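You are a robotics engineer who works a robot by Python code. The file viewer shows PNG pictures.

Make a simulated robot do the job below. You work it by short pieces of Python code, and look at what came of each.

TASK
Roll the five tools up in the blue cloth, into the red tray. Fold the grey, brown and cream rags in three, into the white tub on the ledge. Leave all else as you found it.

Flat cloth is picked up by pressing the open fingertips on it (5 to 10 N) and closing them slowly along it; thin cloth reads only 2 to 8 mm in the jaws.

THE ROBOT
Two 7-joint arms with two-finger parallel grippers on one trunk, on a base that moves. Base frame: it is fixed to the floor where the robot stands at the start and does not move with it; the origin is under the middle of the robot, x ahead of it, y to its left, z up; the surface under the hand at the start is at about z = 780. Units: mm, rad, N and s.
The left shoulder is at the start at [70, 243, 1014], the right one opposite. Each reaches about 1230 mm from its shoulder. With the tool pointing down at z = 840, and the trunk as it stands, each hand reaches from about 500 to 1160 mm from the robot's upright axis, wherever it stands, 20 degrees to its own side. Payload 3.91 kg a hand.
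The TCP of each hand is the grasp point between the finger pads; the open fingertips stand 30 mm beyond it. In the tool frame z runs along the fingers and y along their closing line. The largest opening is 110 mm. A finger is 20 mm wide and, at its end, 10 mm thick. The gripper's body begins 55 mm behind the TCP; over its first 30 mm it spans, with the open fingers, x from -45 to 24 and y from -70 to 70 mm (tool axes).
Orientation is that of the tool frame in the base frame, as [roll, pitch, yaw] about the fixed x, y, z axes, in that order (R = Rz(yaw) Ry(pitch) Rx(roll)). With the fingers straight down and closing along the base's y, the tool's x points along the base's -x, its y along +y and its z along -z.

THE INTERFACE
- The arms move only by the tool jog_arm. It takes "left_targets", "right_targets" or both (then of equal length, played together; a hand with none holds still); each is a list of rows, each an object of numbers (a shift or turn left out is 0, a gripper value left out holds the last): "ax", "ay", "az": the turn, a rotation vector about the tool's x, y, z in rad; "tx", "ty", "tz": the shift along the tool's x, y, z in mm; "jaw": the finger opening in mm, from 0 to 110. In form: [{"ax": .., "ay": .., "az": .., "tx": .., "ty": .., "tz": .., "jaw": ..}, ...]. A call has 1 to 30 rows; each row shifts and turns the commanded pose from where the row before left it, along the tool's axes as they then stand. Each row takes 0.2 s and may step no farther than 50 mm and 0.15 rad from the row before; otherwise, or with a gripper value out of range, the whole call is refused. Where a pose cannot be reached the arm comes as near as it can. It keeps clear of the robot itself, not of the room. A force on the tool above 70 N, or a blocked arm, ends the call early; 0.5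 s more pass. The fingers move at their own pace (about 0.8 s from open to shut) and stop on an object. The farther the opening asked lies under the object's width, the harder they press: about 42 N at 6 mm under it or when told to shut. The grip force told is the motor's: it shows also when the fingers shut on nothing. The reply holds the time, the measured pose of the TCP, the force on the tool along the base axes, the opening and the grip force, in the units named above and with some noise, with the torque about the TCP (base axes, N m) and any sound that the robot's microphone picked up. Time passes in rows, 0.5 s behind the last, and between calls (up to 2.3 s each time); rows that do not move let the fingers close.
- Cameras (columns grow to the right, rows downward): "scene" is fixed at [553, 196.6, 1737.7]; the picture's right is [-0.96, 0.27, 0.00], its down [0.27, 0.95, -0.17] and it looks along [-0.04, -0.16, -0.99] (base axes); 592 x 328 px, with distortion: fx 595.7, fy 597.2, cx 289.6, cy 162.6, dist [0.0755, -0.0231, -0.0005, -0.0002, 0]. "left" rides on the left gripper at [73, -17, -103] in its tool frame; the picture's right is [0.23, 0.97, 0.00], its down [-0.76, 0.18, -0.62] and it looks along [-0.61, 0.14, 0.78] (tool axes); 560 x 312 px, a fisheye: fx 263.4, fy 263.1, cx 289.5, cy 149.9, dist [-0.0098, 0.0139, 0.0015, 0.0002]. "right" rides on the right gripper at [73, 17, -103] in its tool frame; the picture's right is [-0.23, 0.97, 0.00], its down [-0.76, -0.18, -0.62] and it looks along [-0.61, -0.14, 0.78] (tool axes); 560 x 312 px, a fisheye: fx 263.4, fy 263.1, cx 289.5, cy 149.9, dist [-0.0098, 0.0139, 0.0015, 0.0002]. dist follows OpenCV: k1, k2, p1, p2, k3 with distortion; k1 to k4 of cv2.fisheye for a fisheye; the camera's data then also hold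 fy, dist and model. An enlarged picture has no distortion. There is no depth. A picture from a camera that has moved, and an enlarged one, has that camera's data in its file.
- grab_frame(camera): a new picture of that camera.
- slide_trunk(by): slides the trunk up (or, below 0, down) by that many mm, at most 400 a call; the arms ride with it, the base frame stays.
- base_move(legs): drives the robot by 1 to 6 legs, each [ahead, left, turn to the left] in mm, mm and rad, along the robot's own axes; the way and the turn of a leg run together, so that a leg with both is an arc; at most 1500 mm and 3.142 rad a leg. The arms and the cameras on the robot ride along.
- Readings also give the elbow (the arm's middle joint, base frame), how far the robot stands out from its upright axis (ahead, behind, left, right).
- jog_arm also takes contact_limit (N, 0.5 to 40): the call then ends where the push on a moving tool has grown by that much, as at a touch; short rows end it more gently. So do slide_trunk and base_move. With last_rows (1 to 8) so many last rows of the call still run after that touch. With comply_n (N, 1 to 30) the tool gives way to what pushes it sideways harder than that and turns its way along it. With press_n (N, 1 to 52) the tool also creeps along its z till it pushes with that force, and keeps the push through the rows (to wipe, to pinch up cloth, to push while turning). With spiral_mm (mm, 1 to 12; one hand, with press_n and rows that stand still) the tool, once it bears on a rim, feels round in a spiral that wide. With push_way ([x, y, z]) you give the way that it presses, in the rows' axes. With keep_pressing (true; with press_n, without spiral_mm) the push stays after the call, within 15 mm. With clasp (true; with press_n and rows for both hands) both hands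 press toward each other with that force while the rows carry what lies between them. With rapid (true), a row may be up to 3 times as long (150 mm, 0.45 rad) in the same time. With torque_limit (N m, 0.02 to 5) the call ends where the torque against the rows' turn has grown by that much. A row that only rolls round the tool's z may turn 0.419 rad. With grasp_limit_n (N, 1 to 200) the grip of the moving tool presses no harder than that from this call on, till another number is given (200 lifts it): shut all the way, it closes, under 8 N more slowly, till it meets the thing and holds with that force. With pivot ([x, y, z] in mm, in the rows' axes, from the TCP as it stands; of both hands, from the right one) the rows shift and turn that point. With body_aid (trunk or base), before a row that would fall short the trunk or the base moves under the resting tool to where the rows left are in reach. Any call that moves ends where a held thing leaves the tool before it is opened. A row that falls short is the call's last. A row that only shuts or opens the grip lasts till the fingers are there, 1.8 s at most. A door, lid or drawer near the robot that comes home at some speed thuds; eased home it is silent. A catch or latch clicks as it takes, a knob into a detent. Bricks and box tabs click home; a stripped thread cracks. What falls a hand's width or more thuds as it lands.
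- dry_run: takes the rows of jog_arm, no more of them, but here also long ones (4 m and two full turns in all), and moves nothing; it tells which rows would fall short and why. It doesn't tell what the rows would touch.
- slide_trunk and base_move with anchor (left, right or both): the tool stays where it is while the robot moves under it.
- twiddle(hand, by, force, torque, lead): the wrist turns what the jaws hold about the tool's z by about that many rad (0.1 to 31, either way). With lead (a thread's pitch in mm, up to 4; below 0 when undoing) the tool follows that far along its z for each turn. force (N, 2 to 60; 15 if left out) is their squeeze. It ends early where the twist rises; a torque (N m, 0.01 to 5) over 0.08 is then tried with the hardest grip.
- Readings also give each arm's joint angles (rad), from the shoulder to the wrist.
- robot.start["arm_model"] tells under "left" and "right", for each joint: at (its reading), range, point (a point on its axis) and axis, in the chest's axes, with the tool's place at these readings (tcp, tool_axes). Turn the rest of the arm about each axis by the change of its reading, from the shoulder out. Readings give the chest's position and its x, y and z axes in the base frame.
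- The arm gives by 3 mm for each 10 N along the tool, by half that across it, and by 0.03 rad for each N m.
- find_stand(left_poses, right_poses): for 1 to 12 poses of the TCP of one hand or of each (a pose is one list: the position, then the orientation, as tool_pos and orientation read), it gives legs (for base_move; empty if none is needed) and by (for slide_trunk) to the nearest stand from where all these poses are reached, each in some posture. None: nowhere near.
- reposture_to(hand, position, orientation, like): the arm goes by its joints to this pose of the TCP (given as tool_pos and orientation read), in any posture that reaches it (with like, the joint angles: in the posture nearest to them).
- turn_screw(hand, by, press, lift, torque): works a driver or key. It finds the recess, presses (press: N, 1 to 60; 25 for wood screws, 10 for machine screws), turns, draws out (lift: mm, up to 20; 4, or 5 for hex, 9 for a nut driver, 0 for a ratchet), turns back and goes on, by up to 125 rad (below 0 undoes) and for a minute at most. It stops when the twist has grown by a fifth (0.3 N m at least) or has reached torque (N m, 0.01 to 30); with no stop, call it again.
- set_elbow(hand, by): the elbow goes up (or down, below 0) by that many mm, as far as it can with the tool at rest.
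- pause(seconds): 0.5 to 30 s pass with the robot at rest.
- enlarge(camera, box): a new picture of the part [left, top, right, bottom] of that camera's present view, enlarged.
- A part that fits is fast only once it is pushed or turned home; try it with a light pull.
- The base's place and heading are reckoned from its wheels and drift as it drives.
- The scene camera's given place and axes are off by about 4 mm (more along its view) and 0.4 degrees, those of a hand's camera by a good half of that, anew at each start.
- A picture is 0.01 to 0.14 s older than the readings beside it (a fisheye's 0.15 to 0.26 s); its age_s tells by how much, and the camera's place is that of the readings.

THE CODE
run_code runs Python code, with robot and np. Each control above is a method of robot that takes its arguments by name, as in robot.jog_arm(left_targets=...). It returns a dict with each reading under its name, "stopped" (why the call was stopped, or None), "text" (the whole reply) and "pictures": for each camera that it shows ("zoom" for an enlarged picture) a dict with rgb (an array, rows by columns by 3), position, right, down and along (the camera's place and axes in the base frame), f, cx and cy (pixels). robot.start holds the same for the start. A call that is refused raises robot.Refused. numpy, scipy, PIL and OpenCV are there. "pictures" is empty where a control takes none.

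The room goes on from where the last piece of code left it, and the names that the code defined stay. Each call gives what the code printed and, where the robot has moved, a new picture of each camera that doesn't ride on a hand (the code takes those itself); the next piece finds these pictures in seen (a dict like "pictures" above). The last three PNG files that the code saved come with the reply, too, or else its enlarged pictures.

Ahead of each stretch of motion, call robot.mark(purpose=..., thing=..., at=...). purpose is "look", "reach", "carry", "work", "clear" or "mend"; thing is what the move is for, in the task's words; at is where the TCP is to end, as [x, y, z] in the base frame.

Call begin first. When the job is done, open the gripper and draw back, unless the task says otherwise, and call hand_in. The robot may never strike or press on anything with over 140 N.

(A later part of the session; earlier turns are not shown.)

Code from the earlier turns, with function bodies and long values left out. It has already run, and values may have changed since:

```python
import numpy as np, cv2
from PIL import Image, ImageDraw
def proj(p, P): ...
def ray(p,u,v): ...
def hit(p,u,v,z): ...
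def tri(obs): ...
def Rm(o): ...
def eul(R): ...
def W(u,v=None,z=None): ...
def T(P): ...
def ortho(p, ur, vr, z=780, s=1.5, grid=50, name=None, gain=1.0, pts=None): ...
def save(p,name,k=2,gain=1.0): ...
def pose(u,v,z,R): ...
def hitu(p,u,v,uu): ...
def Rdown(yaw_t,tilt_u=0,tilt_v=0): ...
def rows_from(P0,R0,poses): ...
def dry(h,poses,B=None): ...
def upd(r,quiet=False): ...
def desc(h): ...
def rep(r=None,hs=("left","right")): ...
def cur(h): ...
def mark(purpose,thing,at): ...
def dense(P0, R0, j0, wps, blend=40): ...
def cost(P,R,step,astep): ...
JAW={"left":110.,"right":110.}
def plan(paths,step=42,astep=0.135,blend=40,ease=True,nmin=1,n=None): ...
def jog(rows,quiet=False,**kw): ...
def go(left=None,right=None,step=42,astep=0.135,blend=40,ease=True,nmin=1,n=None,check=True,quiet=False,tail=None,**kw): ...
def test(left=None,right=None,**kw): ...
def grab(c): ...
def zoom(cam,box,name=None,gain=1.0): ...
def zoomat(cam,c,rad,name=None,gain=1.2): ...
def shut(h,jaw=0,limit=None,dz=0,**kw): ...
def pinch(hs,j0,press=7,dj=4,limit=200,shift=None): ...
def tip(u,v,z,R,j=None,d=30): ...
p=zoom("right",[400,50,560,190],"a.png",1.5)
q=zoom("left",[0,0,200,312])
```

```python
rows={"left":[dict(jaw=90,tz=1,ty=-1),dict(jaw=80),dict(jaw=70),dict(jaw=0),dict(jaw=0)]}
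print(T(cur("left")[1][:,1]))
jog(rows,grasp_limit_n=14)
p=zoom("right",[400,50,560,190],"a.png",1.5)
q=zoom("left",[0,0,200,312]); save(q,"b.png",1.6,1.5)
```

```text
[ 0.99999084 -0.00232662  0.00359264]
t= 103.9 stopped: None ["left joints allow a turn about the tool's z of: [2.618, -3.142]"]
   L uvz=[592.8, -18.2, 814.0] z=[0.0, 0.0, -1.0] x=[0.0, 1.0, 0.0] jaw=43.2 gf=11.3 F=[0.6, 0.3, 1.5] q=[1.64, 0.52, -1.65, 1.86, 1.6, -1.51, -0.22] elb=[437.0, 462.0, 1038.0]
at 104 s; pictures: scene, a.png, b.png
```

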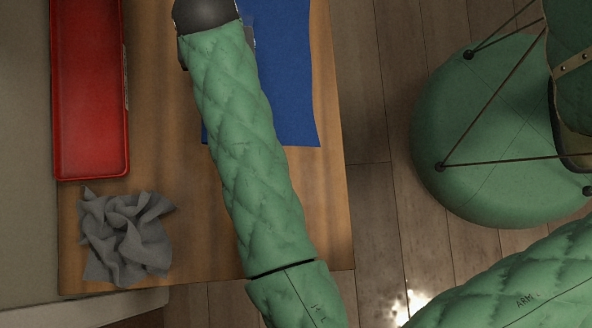

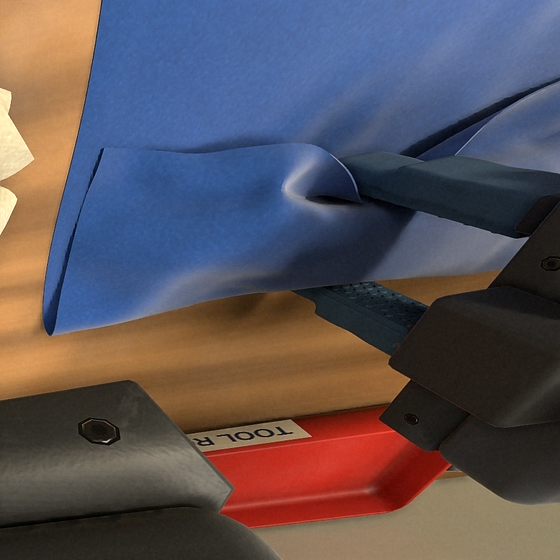

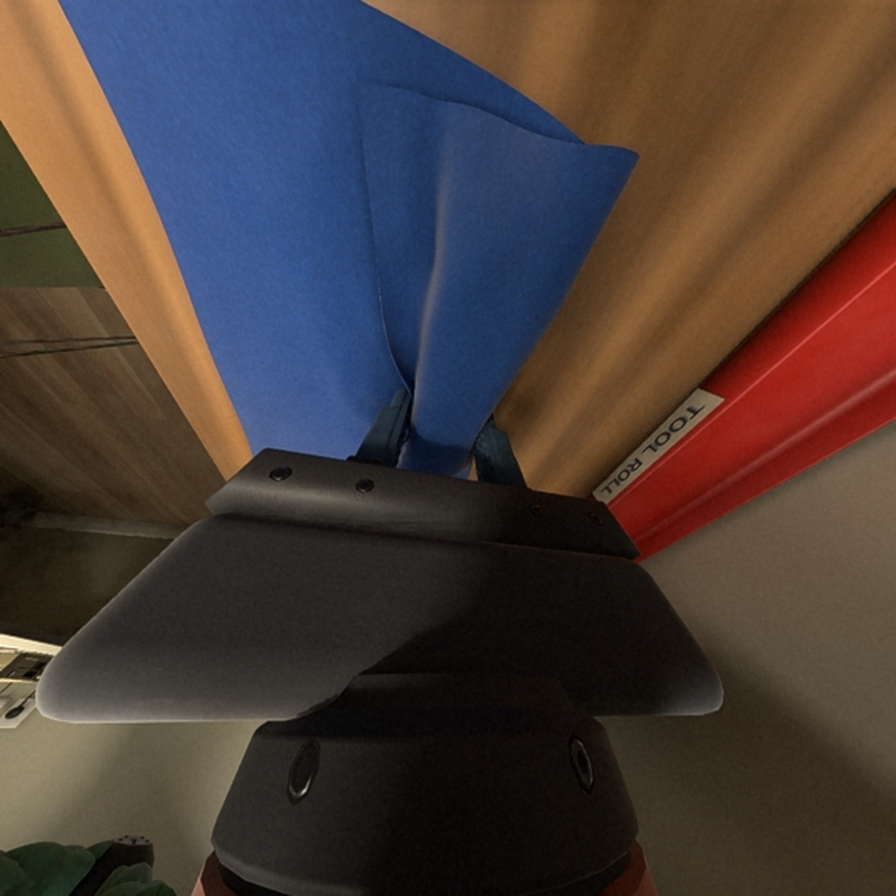

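```python
P,R=cur("left")
for uv in [(266/1.6,449/1.6),(604/1.6,499/1.6),(207/1.6,503/1.6),(640/1.6,557/1.6),(38/1.6,700/1.6),(722/1.6,700/1.6)]:
    D=R.T@ray(q,*uv); o=R.T@(q["position"]-P)
    print(np.round(uv), (o+D*(-55-o[2])/D[2]).round(), (o+D*(12-o[0])/D[0]).round(),(o+D*(24-o[0])/D[0]).round())
def ctr(u,v,z,t,j=None,d=15): return tip(u,v,z,Rdown(-90,0,t),j,d)
Lp=[ctr(592,-18,808,-15),ctr(590,-18,820,-45),ctr(588,-18,830,-80)]
Rp=[((600,-200,885),Rdown(-50,0,10),60),ctr(612,-50,880,25,62),ctr(588,-46,830,25,62,d=12)]
print(test(left=Lp)); print(test(left=Lp,right=Rp))
```

```text
[166. 281.] [ 23. -60. -55.] [ 12. -69. -45.] [ 24. -59. -56.]
[378. 312.] [ 25.  53. -55.] [ 12.  73. -42.] [ 24.  55. -54.]
[129. 314.] [-10. -89. -55.] [ 12. -69. -68.] [ 24. -59. -75.]
[400. 348.] [-11. 102. -55.] [ 12.  70. -68.] [ 24.  53. -75.]
[ 24. 438.] [-3208. -2595.   -55.] [  12.  -64. -102.] [  24.  -55. -102.]
[451. 438.] [-1909.  2626.   -55.] [  12.   64. -101.] [  24.   48. -102.]
every row is in reach
every row is in reach
at 104 s; pictures: scene
```

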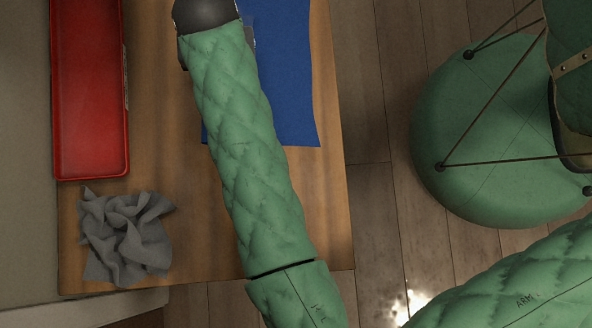

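```python
def ctr(u,v,z,t,j=None,d=17): return tip(u,v,z,Rdown(-90,0,t),j,d)
mark("work","blue cloth with the tools",ctr(588,-18,831,-80)[0])
Lp=[ctr(592,-18,807,-12),ctr(590,-18,820,-45),ctr(588,-18,831,-80)]
Rp=[((585,-225,885),Rdown(-45,0,8),56),((622,-165,875),Rdown(-80,0,20),64)]
go(left=Lp,right=Rp,step=20,astep=0.09,blend=20)
save(zoom("left",[0,0,200,312]),"a.png",1.6,1.5)
save(zoom("right",[0,0,200,312]),"b.png",1.6,1.5)
q=zoomat("scene",(570,-25,800),130,"c.png",1.6)
```

```text
t= 107.5 stopped: stopped in row 14 (left hand): the held thing left the tool; the commanded pose is now the measured one ["left joints allow a turn about the tool's z of: [4.014, -4.189]", "right joints allow a turn about the tool's z of: [4.363, -1.92]", 'stopped in row 14 (left hand): the held thing left the tool; the commanded pose is now the measured one']
   L uvz=[573.9, -17.5, 833.1] z=[0.89, -0.0, -0.46] x=[0.0, 1.0, -0.0] jaw=24.0 gf=0.0 F=[0.1, -0.1, -0.3] q=[1.68, 0.53, -1.87, 2.25, 0.41, -1.59, 0.3] elb=[433.0, 467.0, 1054.0]
   R uvz=[603.2, -193.8, 879.7] z=[-0.25, -0.02, -0.97] x=[-0.44, 0.89, 0.1] jaw=59.6 gf=0.0 F=[-0.1, 0.4, 0.4] q=[1.83, 0.73, -1.8, 1.8, -1.2, 1.62, -1.02] elb=[349.0, -595.0, 1113.0]
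at 109 s; pictures: scene, a.png, b.png, c.png
```

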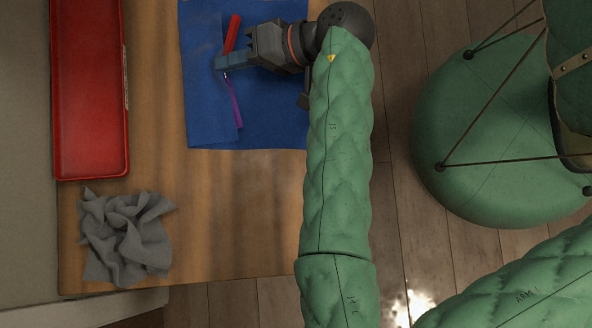

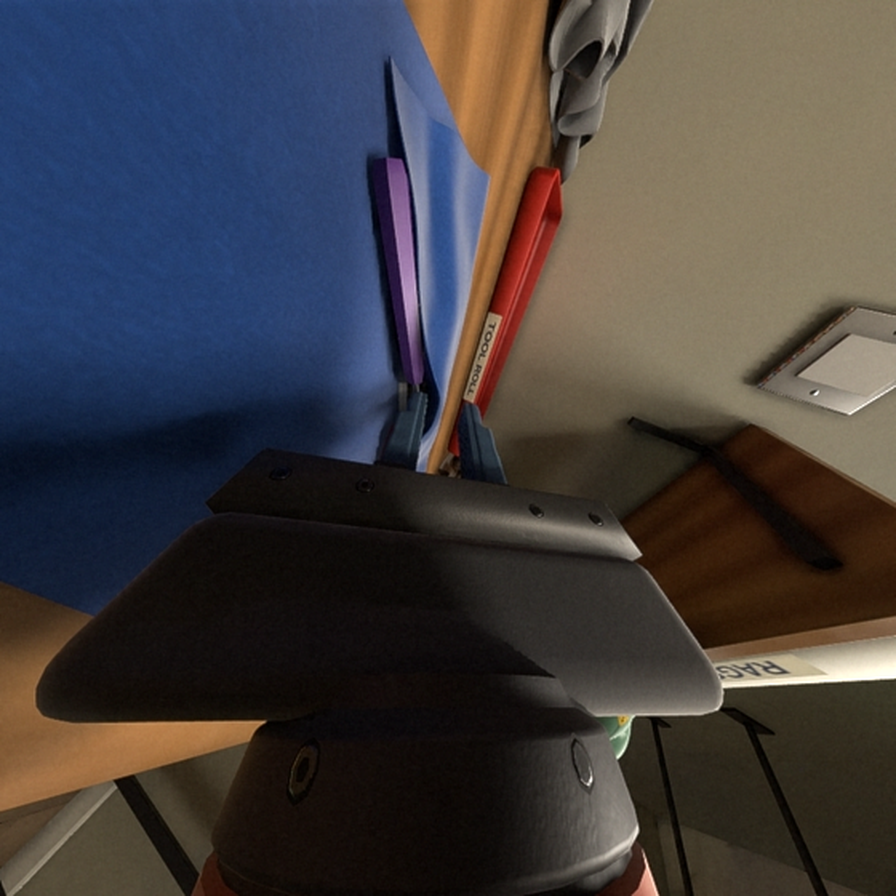

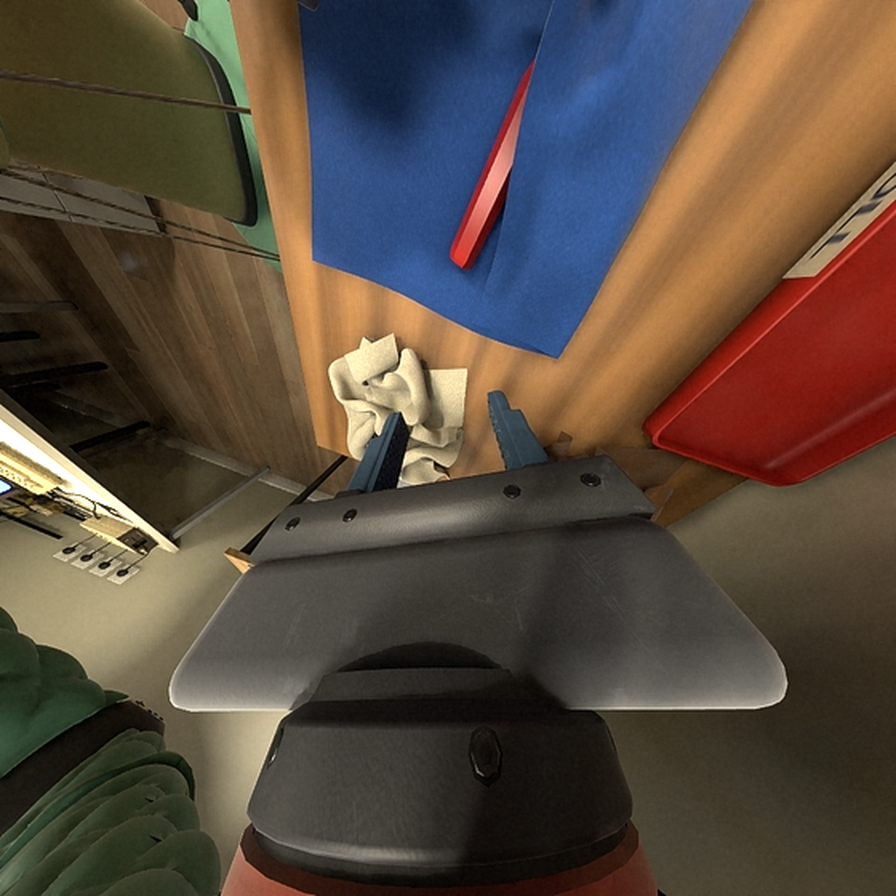

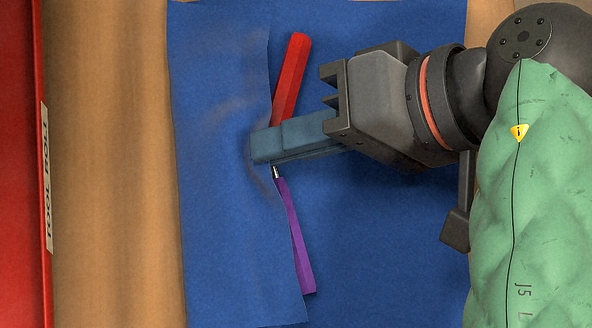

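```python
JAW["left"]=24.
mark("mend","blue cloth with the tools",(545,-18,880))
go(left=[((550,-18,850),Rdown(-90,0,-55),30),((560,10,895),Rdown(-70,0,-15),60)],step=25,astep=0.1,blend=20)
p=zoom("left",[0,0,200,312]); save(p,"a.png",1.6,1.5)
ortho(p,(420,700),(-170,140),790,3,grid=20,name="b.png",gain=1.6);
q=zoom("right",[0,0,200,312]); ortho(q,(420,700),(-170,140),790,3,grid=20,name="c.png",gain=1.6);
```

```text
t= 111.6 stopped: None ["left joints allow a turn about the tool's z of: [3.142, -2.793]"]
   L uvz=[559.8, 10.1, 895.0] z=[0.26, -0.0, -0.97] x=[-0.33, 0.94, -0.09] jaw=58.6 gf=0.0 F=[0.1, -0.2, 0.0] q=[1.68, 0.61, -1.54, 2.06, 1.42, -1.57, 0.24] elb=[412.0, 504.0, 1063.0]
at 112 s; pictures: scene, a.png, b.png, c.png
```

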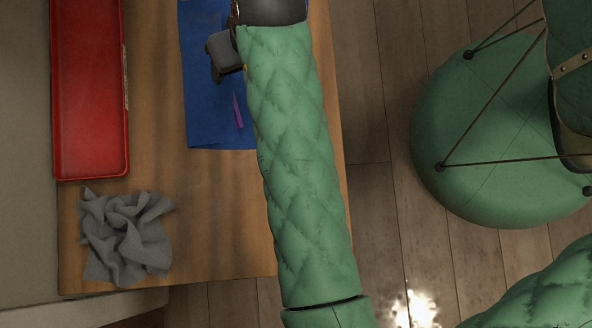

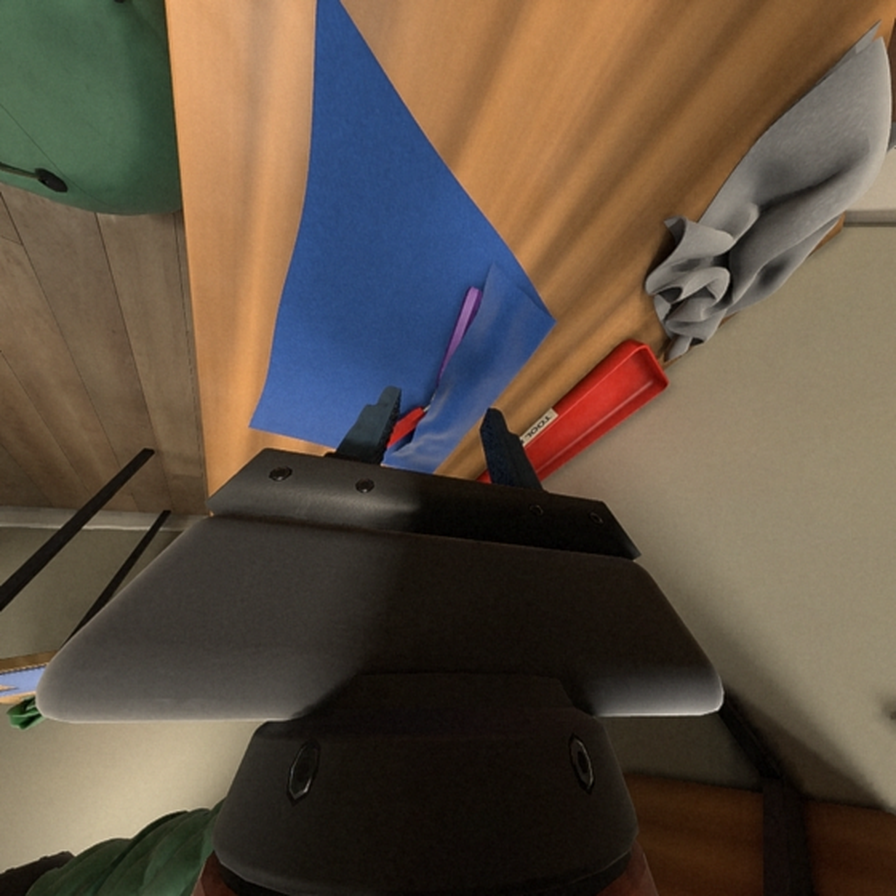

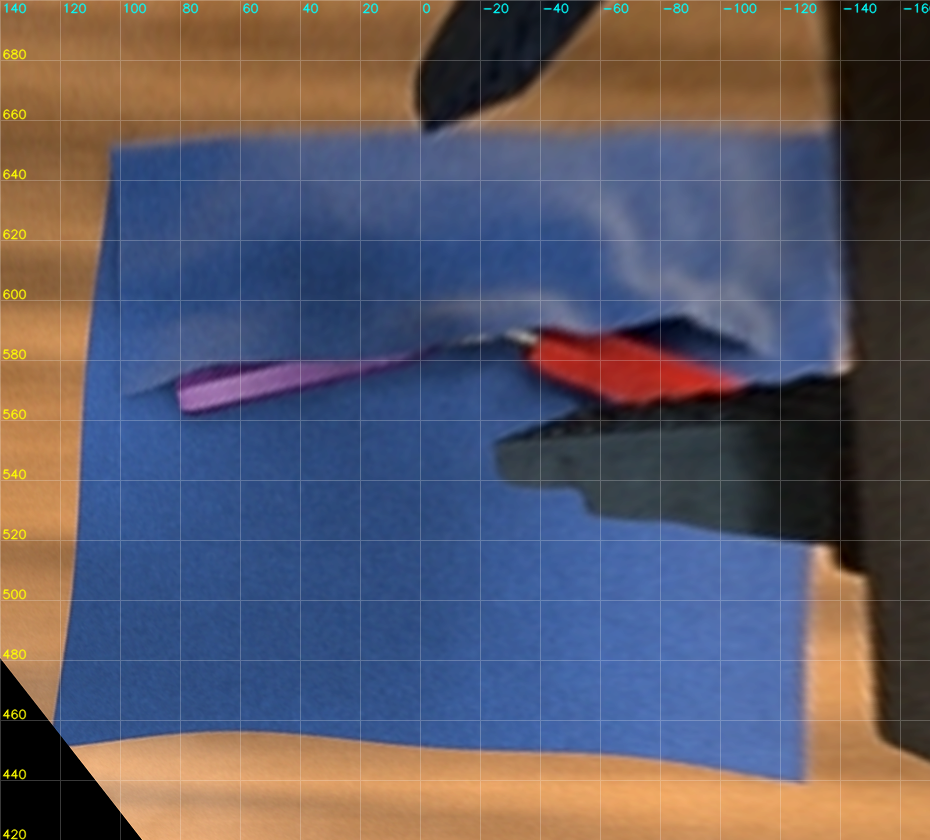

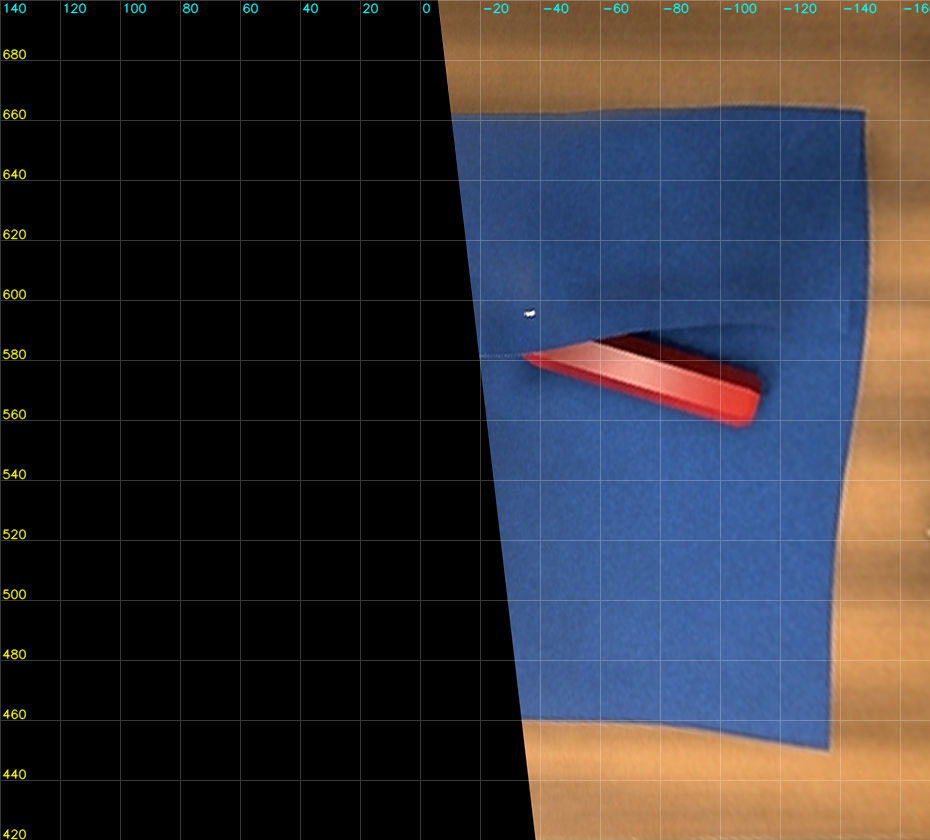

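```python
mark("mend","purple tool",(567,68,814))
go(left=[((560,95,850),Rdown(-90),0),((561,100,822),Rdown(-90),0)],step=30,blend=20,quiet=True)
p=zoom("left",[200,20,380,190],"a.png",1.6)
ortho(p,(520,660),(0,140),788,4,grid=20,name="b.png",gain=1.6);
rep()
```

```text
L uvz=[561.3, 100.1, 821.6] z=[-0.01, 0.0, -1.0] x=[0.0, 1.0, -0.0] jaw=25.6 gf=0.1 F=[0.3, 0.1, -0.2] q=[1.59, 0.76, -1.57, 2.02, 1.58, -1.57, -0.3] elb=[372.0, 567.0, 1018.0]
   R uvz=[603.3, -193.1, 879.9] z=[-0.25, -0.02, -0.97] x=[-0.44, 0.89, 0.1] jaw=59.6 gf=0.0 F=[0.2, 0.5, 0.2] q=[1.83, 0.73, -1.8, 1.8, -1.2, 1.62, -1.02] elb=[349.0, -595.0, 1113.0]
at 114 s; pictures: scene, a.png, b.png
```

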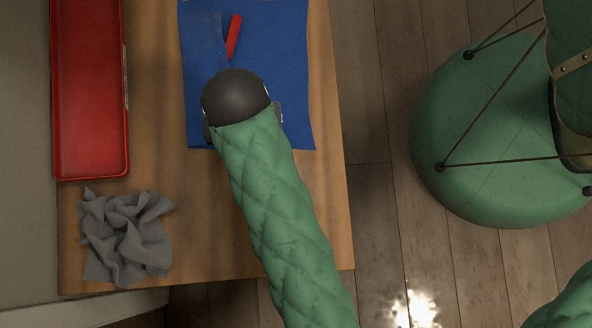

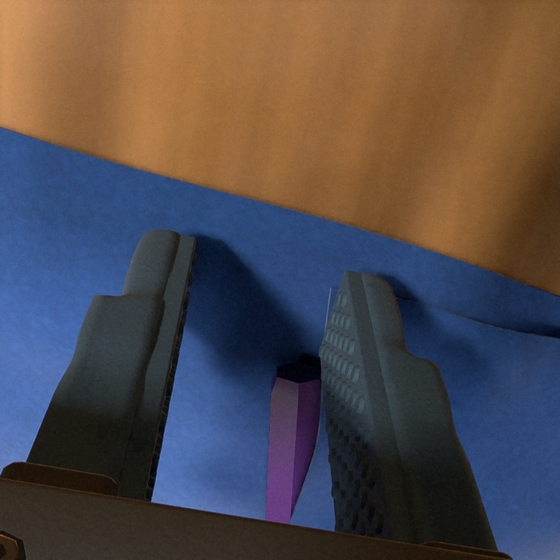

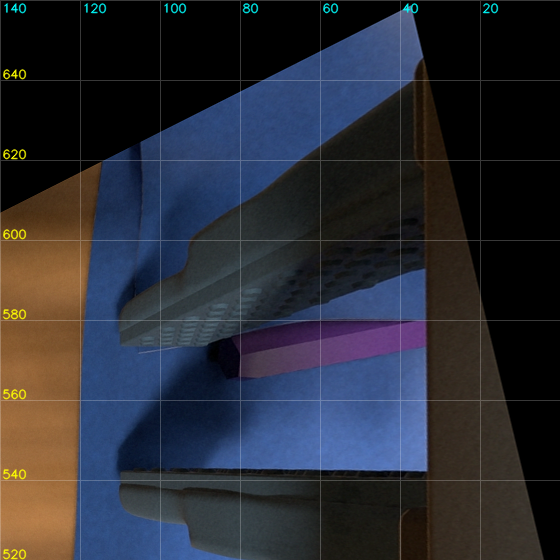

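```python
jog({"left":[dict(jaw=0)]},quiet=True)
go(left=[((563,99,815),Rdown(-90)),((569,69,815),Rdown(-90))],step=5,blend=3,ease=False,contact_limit=4)
p=zoom("left",[200,20,380,190],"a.png",1.6)
mark("reach","blue cloth",(472,65,812))
Lp=[((560,74,840),Rdown(-90),10),((476,68,845),Rdown(-90),28),((474,68,826),Rdown(-90),28)]
Rp=[((490,-110,862),Rdown(-90),28),((474,-96,826),Rdown(-90),28)]
go(left=Lp,right=Rp,blend=20,step=30)
p=zoomat("left",(470,62,790),130); q=zoomat("right",(470,-96,790),130)
a=ortho(p,(400,660),(-20,140),781,3,grid=20,gain=1.4); b=ortho(q,(400,660),(-180,-20),781,3,grid=20,gain=1.4)
Image.fromarray(np.hstack([a,b])).save("b.png")
s=zoomat("scene",(570,-25,790),130); ortho(s,(420,700),(-160,130),790,3,grid=20,name="c.png",gain=1.6);
```

```text
t= 117.5 stopped: None ["left joints allow a turn about the tool's z of: [2.618, -3.142]"]
   L uvz=[569.2, 67.7, 814.8] z=[0.0, 0.0, -1.0] x=[-0.01, 1.0, -0.0] jaw=0.0 gf=15.5 F=[0.2, 0.0, 0.0] q=[1.58, 0.7, -1.58, 1.98, 1.57, -1.56, -0.26] elb=[392.0, 540.0, 1017.0]
t= 120.5 stopped: None ["left joints allow a turn about the tool's z of: [2.793, -3.142]", "right joints allow a turn about the tool's z of: [3.142, -2.793]"]
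   L uvz=[474.0, 69.3, 825.6] z=[-0.0, 0.0, -1.0] x=[0.0, 1.0, 0.0] jaw=27.0 gf=0.0 F=[0.2, -0.1, 0.0] q=[1.6, 0.74, -1.58, 2.19, 1.59, -1.57, -0.11] elb=[376.0, 562.0, 1022.0]
   R uvz=[473.8, -96.8, 825.6] z=[-0.0, 0.0, -1.0] x=[0.0, 1.0, 0.0] jaw=27.6 gf=0.1 F=[-0.0, 0.6, 0.3] q=[1.86, 0.69, -1.86, 2.18, -1.46, 1.36, -0.13] elb=[361.0, -577.0, 1122.0]
at 121 s; pictures: scene, a.png, b.png, c.png
```

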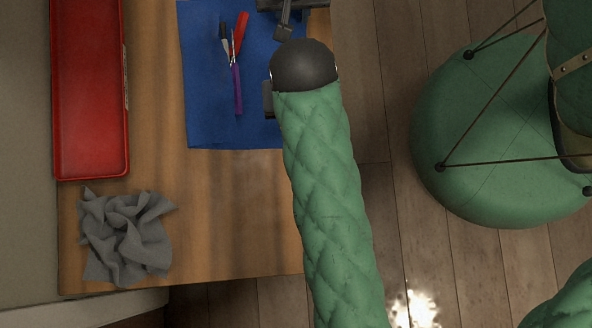

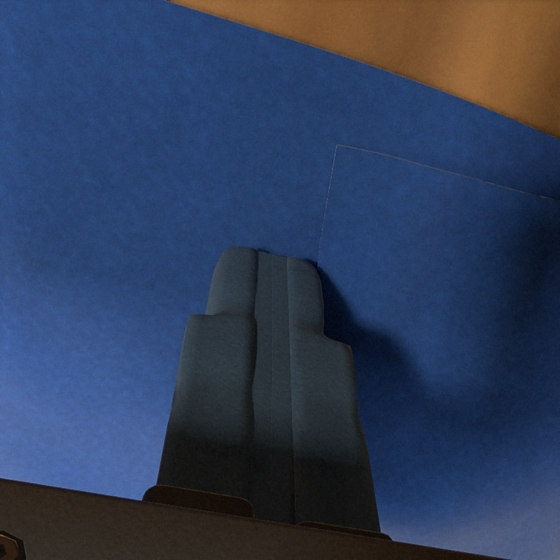

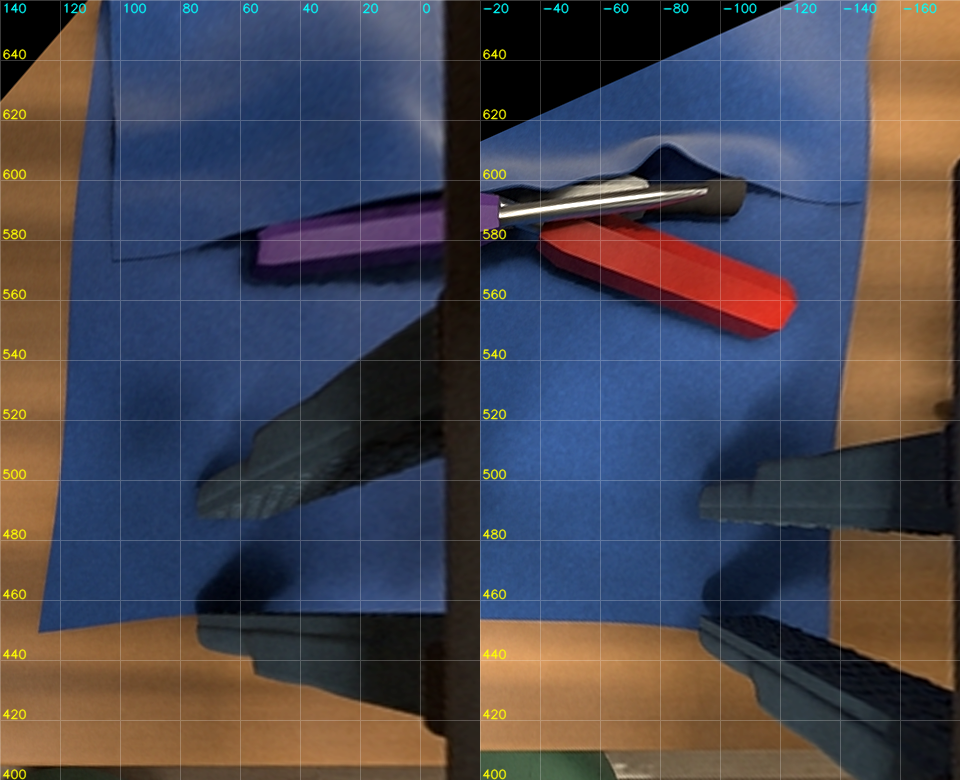

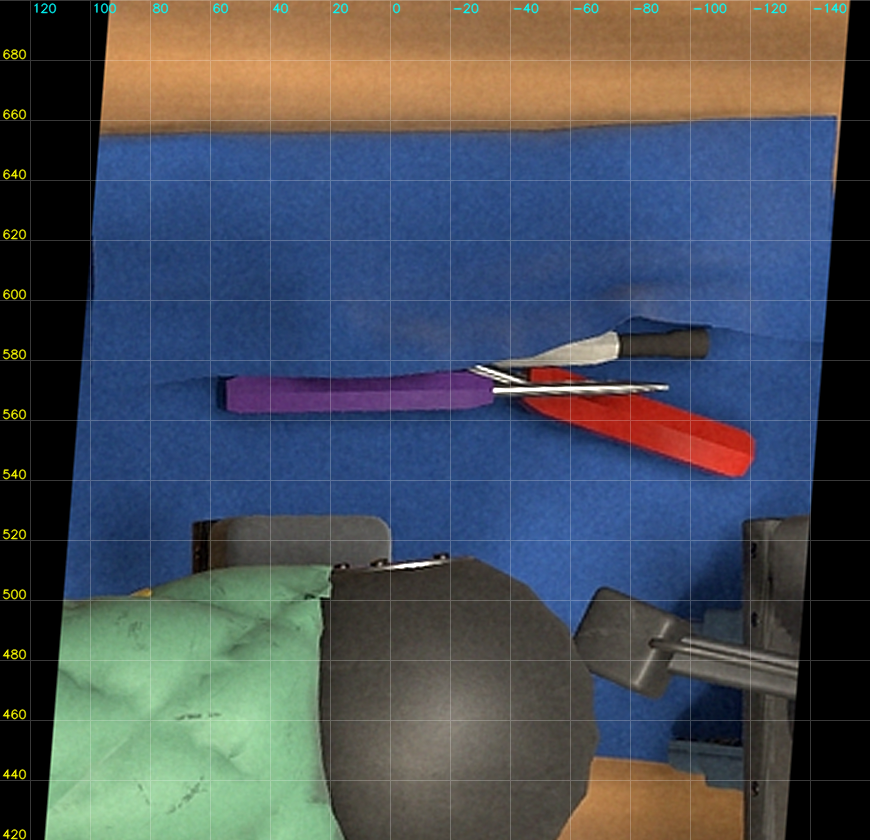

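```python
mark("mend","red tool",(556,-111,815))
jog({"right":[dict(tz=-10,jaw=0)]},quiet=True)
go(right=[((520,-138,842),Rdown(-100)),((548,-139,838),Rdown(-106)),((548,-138,815),Rdown(-106))],step=14,blend=12)
p=zoom("right",[180,10,400,190],"a.png",1.5)
go(right=[((556,-111,815),Rdown(-106))],step=5,ease=False,contact_limit=4)
p=zoom("right",[180,10,400,190],"b.png",1.5)
s=zoomat("scene",(570,-25,790),130); ortho(s,(420,700),(-160,130),790,3,grid=20,name="c.png",gain=1.6);
```

```text
t= 123.6 stopped: None ["right joints allow a turn about the tool's z of: [2.967, -2.967]"]
   R uvz=[547.7, -138.4, 815.8] z=[0.0, -0.0, -1.0] x=[0.28, 0.96, -0.0] jaw=0.0 gf=32.4 F=[0.2, 0.7, 0.4] q=[1.84, 0.72, -1.9, 2.04, -1.46, 1.36, -0.03] elb=[352.0, -591.0, 1116.0]
t= 125.1 stopped: None ["right joints allow a turn about the tool's z of: [2.967, -2.967]"]
   R uvz=[556.0, -110.4, 815.4] z=[0.0, -0.01, -1.0] x=[0.28, 0.96, -0.0] jaw=0.0 gf=32.7 F=[0.0, 0.5, 0.2] q=[1.83, 0.66, -1.88, 2.0, -1.45, 1.36, -0.01] elb=[370.0, -567.0, 1115.0]
at 125 s; pictures: scene, a.png, b.png, c.png
```

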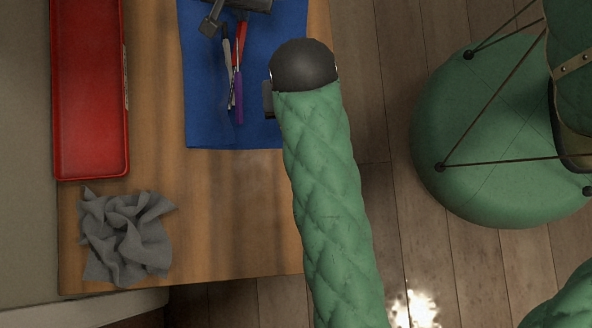

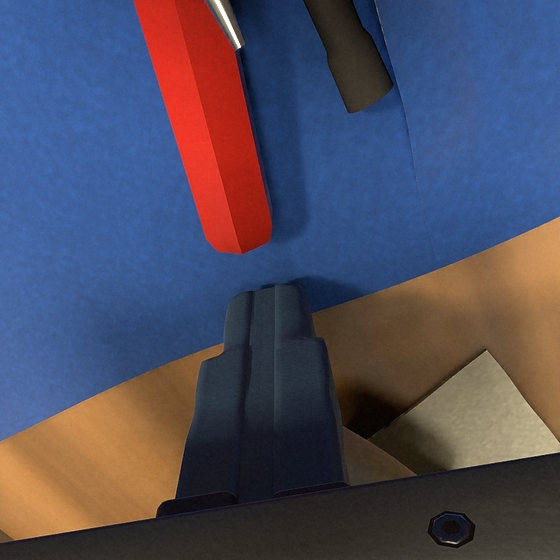

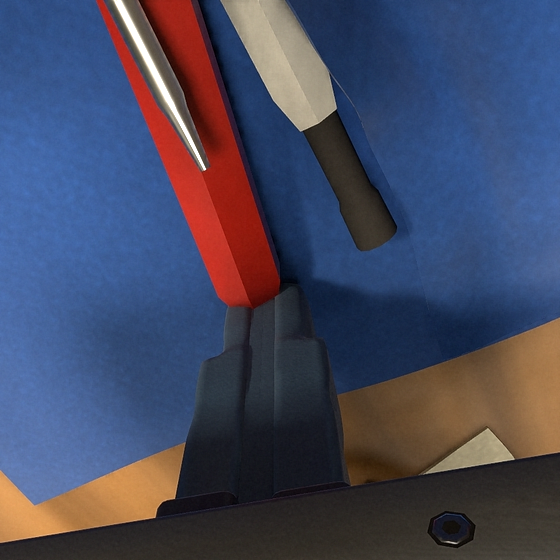

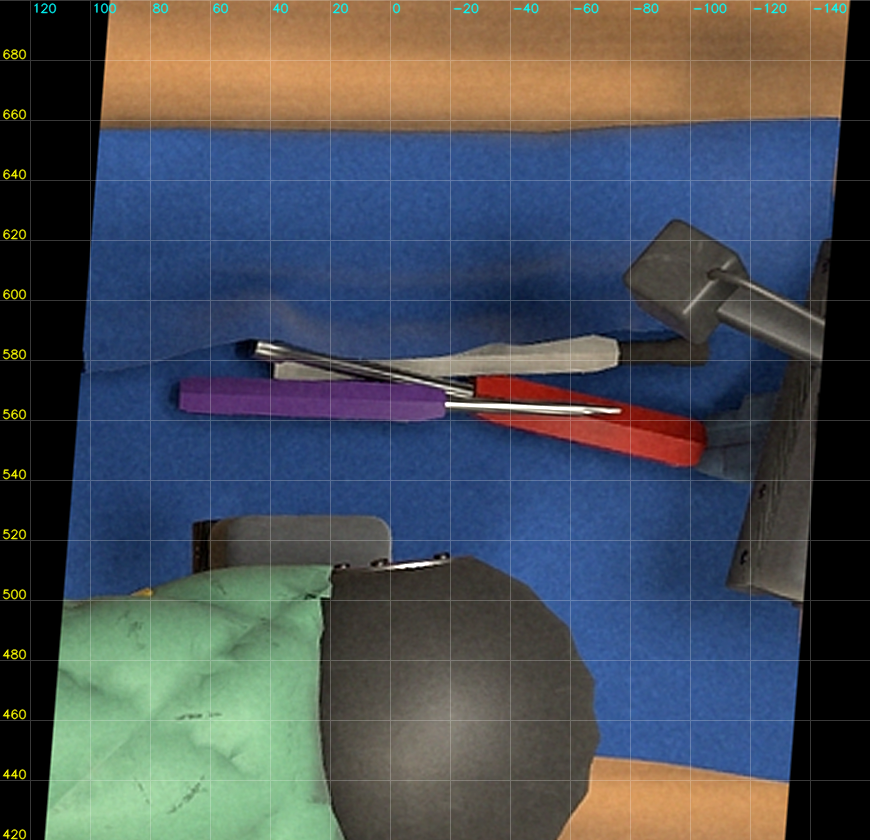

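```python
RL=Rdown(-90,-12); RR=Rdown(-90,12)
mark("mend","tools",(610,32,815))
Lp=[tip(500,60,818,Rdown(-90,-4),60),tip(608,33,822,RL,110),tip(610,32,808,RL,110)]
Rp=[tip(556,-114,816,Rdown(-102,3),30),tip(606,-80,822,RR,110),tip(607,-78,808,RR,110)]
print(test(left=Lp,right=Rp))
go(left=Lp,right=Rp,blend=15,step=18,tail=[dict(jaw=110)])
p=zoom("left",[0,0,200,312]); q=zoom("right",[0,0,200,312])
save(p,"a.png",1.6,1.5); save(q,"b.png",1.6,1.5)
a=ortho(p,(500,700),(-40,140),786,3,grid=20,gain=1.5); b=ortho(q,(500,700),(-170,10),786,3,grid=20,gain=1.5)
Image.fromarray(np.hstack([a,b])).save("c.png")
```

```text
every row is in reach
t= 128.1 stopped: None ["left joints allow a turn about the tool's z of: [2.618, -3.316]", "right joints allow a turn about the tool's z of: [3.84, -2.618]"]
   L uvz=[609.7, 37.5, 837.8] z=[-0.0, -0.2, -0.98] x=[0.01, 0.98, -0.2] jaw=107.6 gf=0.2 F=[0.1, 0.0, 0.2] q=[1.54, 0.68, -1.49, 1.89, 1.63, -1.44, -0.35] elb=[397.0, 533.0, 1001.0]
   R uvz=[607.2, -84.5, 837.6] z=[0.01, 0.21, -0.98] x=[0.0, 0.98, 0.21] jaw=110.0 gf=0.1 F=[-0.0, 0.6, 0.5] q=[1.77, 0.67, -1.78, 1.89, -1.38, 1.24, -0.4] elb=[374.0, -569.0, 1091.0]
at 128 s; pictures: scene, a.png, b.png, c.png
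```

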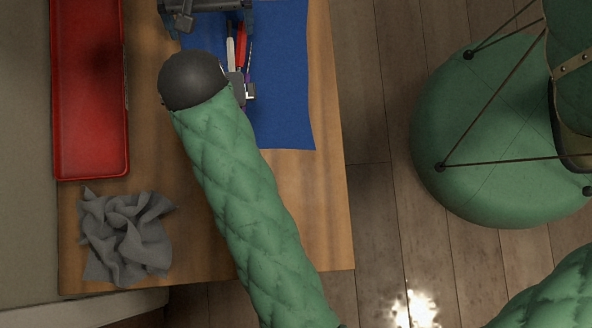

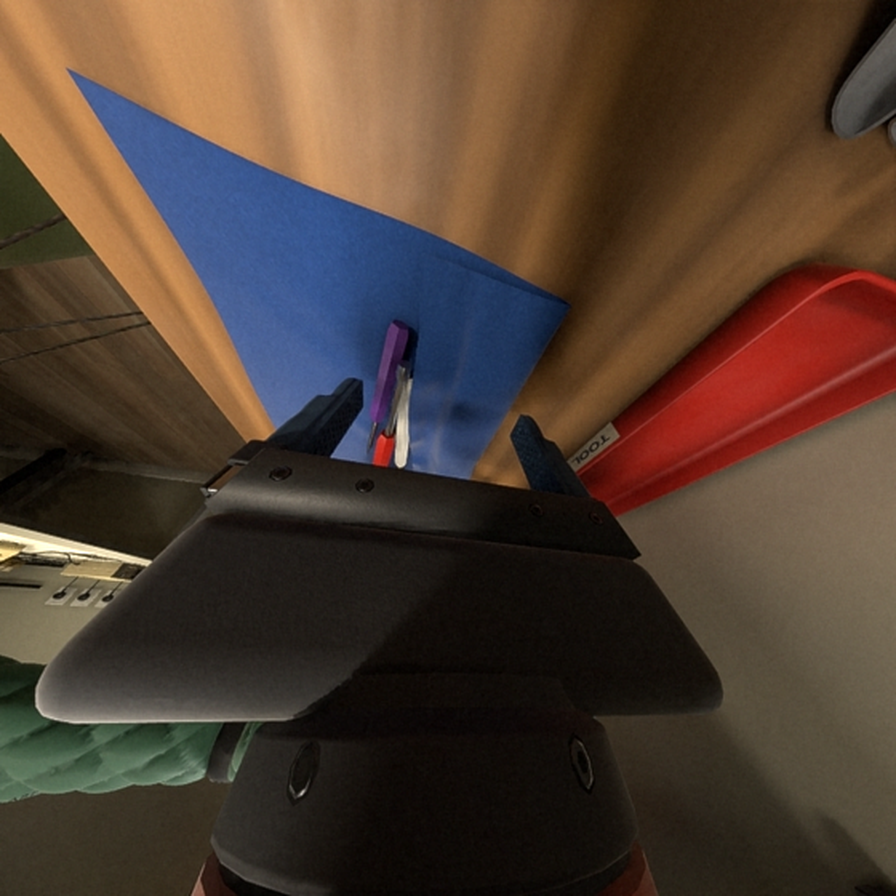

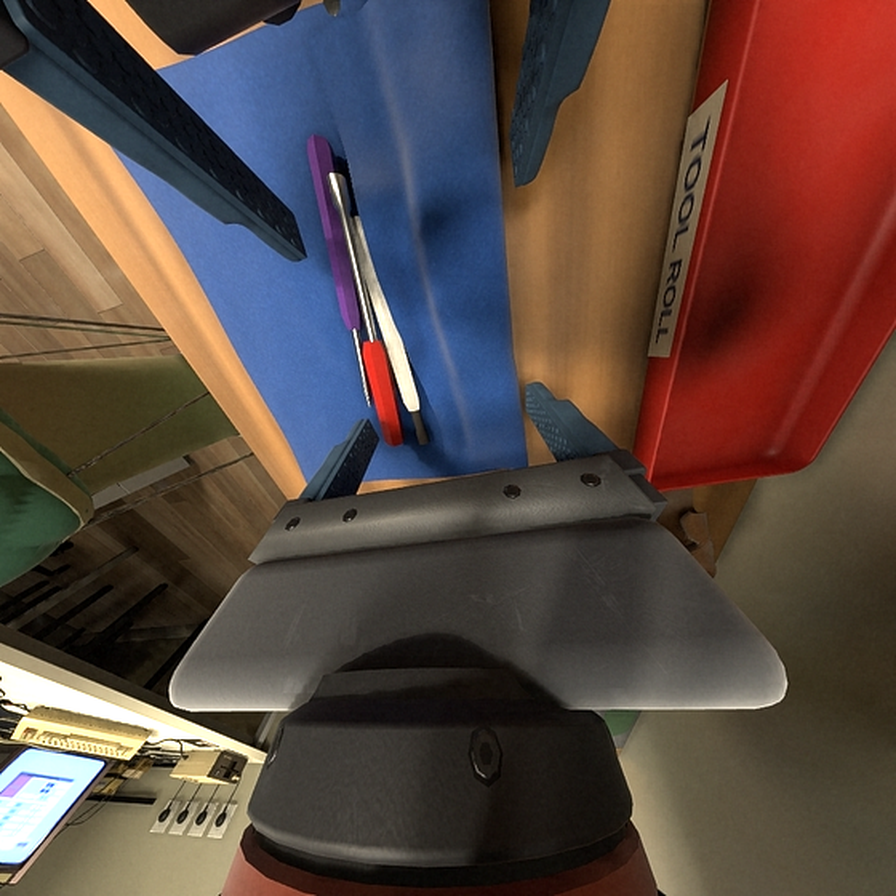

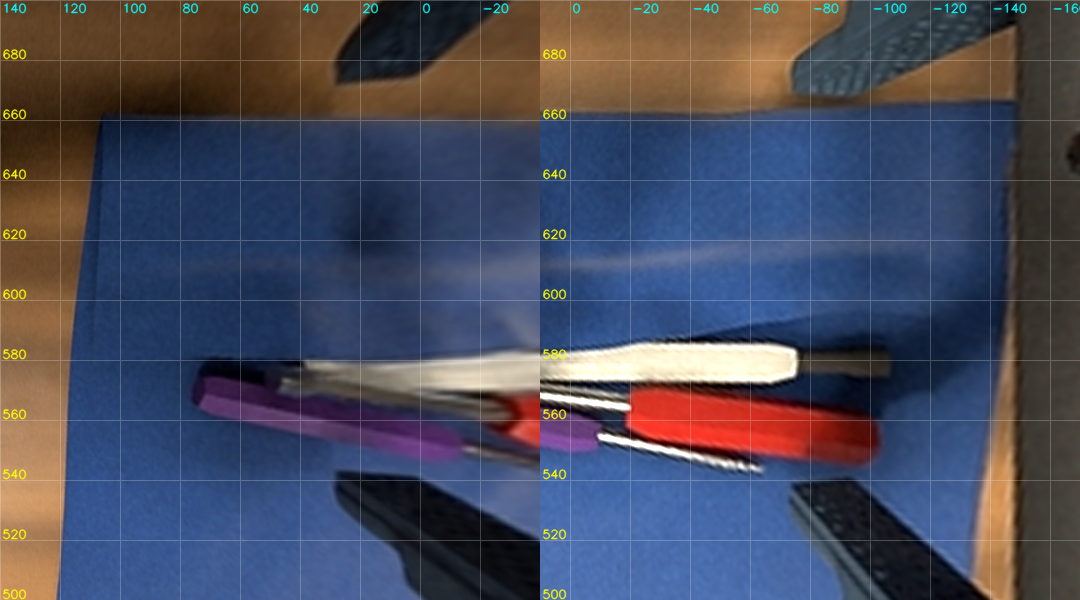

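```python
p=zoom("left",[200,40,340,190],"a.png",1.6)
q=zoom("right",[190,0,330,170],"b.png",1.4)
```

```text
at 128 s; pictures: a.png, b.png
```

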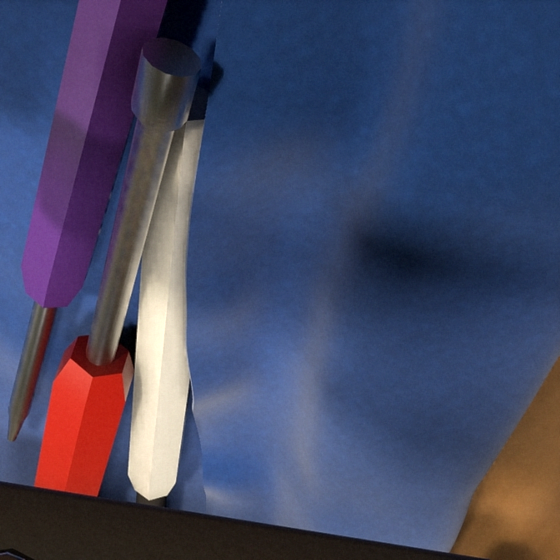

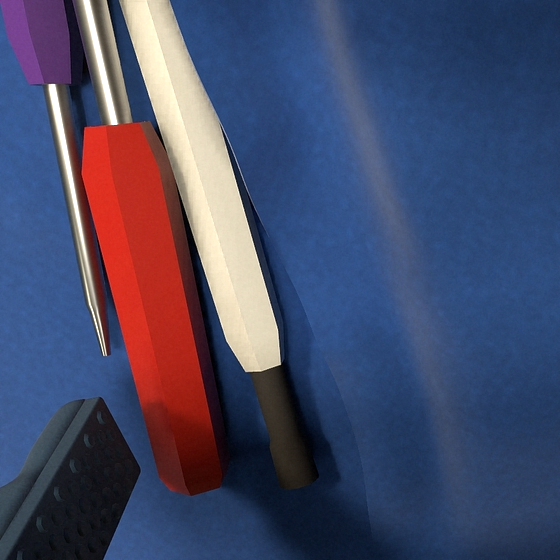

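```python
mark("mend","tools",(642,32,815))
Lp=[tip(602,32,792,Rdown(-90,-12,-4)),tip(604,32,789.5,Rdown(-90,-12,-4)),tip(611,32,786,RL)]
Rp=[tip(597,-76,792,Rdown(-90,12,-4)),tip(599,-76,789.5,Rdown(-90,12,-4)),tip(612,-76,786,RR)]
go(left=Lp,right=Rp,blend=4,step=6,ease=False,contact_limit=6)
go(left=[tip(643,32,786,RL,44)],right=[tip(644,-76,786,RR,44)],n=12,ease=False,tail=[dict(jaw=44)],grasp_limit_n=10)
p=zoom("left",[180,20,360,190],"a.png",1.6)
q=zoom("right",[170,0,370,170],"b.png",1.4)
s=zoomat("scene",(600,-25,790),130); ortho(s,(420,700),(-160,130),790,3,grid=20,name="c.png",gain=1.6);
```

```text
t= 129.7 stopped: stopped in row 5 (right hand): the force on the tool changed by as much as was asked; the commanded pose now lies on the row's line, as far along as the tool got ["left joints allow a turn about the tool's z of: [2.618, -3.316]", "right joints allow a turn about the tool's z of: [3.665, -2.618]", "stopped in row 5 (right hand): the force on the tool changed by as much as was asked; the commanded pose now lies on the row's line, as far along as the tool got"]
   L uvz=[600.1, 38.6, 823.7] z=[0.06, -0.21, -0.98] x=[0.01, 0.98, -0.21] jaw=107.6 gf=0.0 F=[0.0, 0.0, 0.1] q=[1.54, 0.7, -1.52, 1.94, 1.56, -1.39, -0.31] elb=[390.0, 542.0, 998.0]
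   R uvz=[596.9, -82.9, 822.6] z=[0.06, 0.21, -0.98] x=[-0.02, 0.98, 0.21] jaw=110.0 gf=0.0 F=[0.1, 0.4, 1.7] q=[1.77, 0.68, -1.8, 1.94, -1.46, 1.2, -0.37] elb=[371.0, -574.0, 1087.0]
t= 132.8 stopped: None ["left joints allow a turn about the tool's z of: [2.443, -3.316]", "right joints allow a turn about the tool's z of: [3.84, -2.443]"]
   L uvz=[642.5, 37.2, 815.6] z=[0.0, -0.21, -0.98] x=[0.0, 0.98, -0.21] jaw=63.6 gf=0.0 F=[0.1, 0.1, 0.0] q=[1.53, 0.65, -1.51, 1.81, 1.61, -1.41, -0.4] elb=[403.0, 522.0, 991.0]
   R uvz=[643.8, -82.2, 815.3] z=[-0.0, 0.21, -0.98] x=[0.0, 0.98, 0.21] jaw=71.2 gf=0.0 F=[-0.3, 0.5, 0.5] q=[1.74, 0.63, -1.78, 1.8, -1.38, 1.24, -0.46] elb=[388.0, -553.0, 1075.0]
at 134 s; pictures: scene, a.png, b.png, c.png
```

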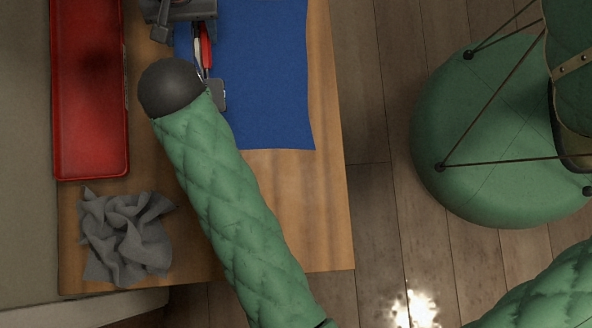

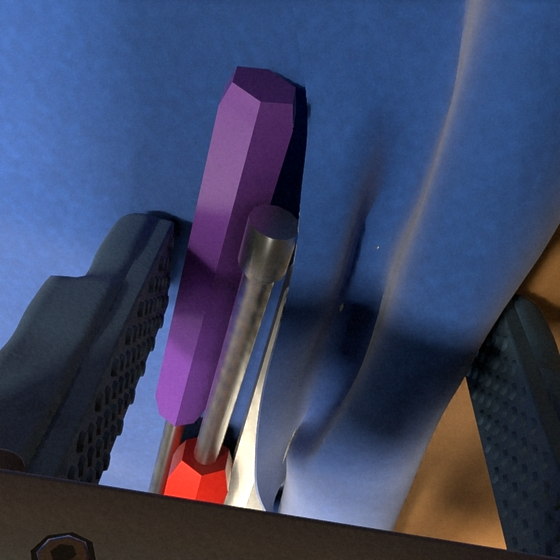

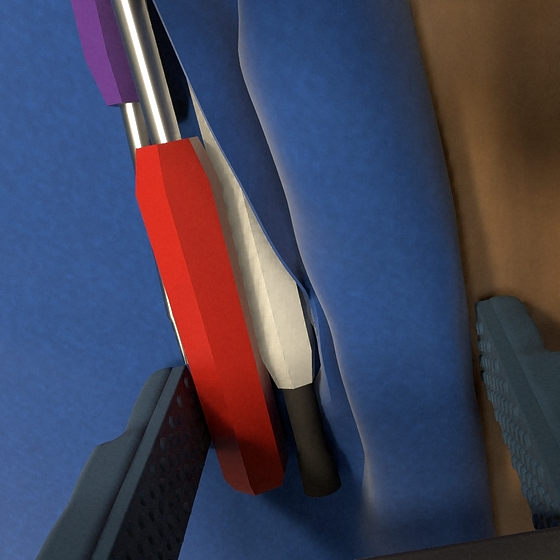

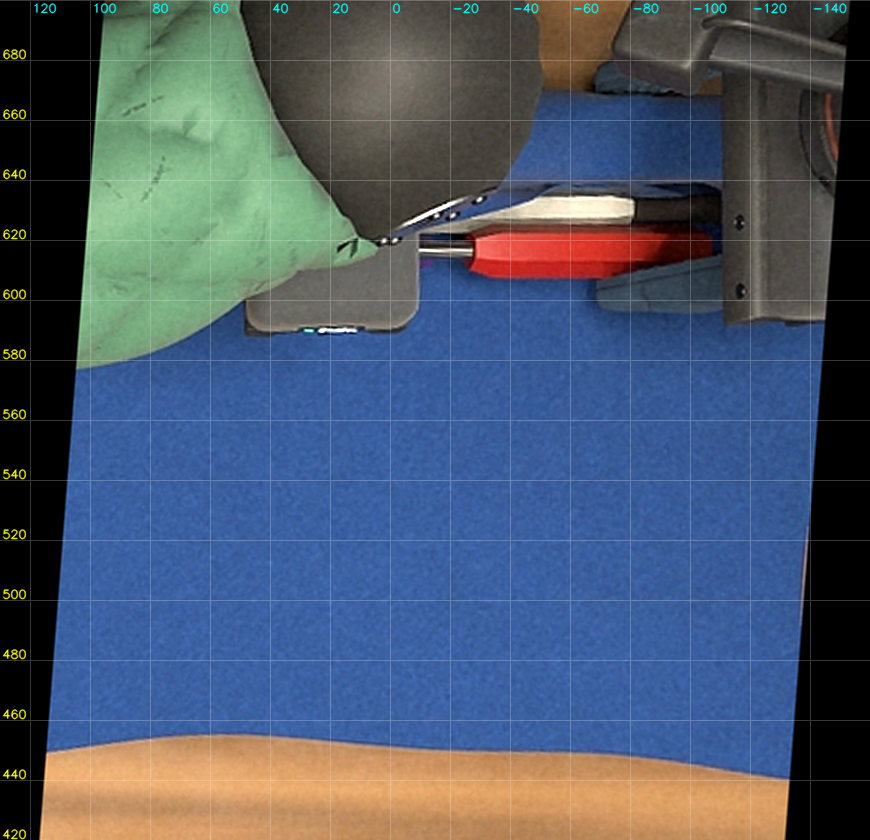

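```python
upd(robot.pause(seconds=0.5))
p=zoom("left",[180,20,360,190],"a.png",1.6)
q=zoom("right",[170,0,370,170],"b.png",1.4)
save(zoom("right",[0,0,200,312]),"c.png",1.6,1.5)
```

```text
t= 136.4 stopped: None []
   L uvz=[642.3, 37.6, 815.4] z=[0.01, -0.21, -0.98] x=[-0.0, 0.98, -0.21] jaw=52.4 gf=12.1 F=[1.0, 0.1, 1.6] q=[1.52, 0.65, -1.51, 1.82, 1.61, -1.41, -0.4] elb=[403.0, 523.0, 990.0]
   R uvz=[643.8, -82.3, 815.2] z=[-0.0, 0.21, -0.98] x=[0.0, 0.98, 0.21] jaw=60.0 gf=9.1 F=[-0.6, -0.1, 1.5] q=[1.74, 0.63, -1.78, 1.8, -1.38, 1.24, -0.46] elb=[388.0, -552.0, 1075.0]
at 137 s; pictures: scene, a.png, b.png, c.png
```

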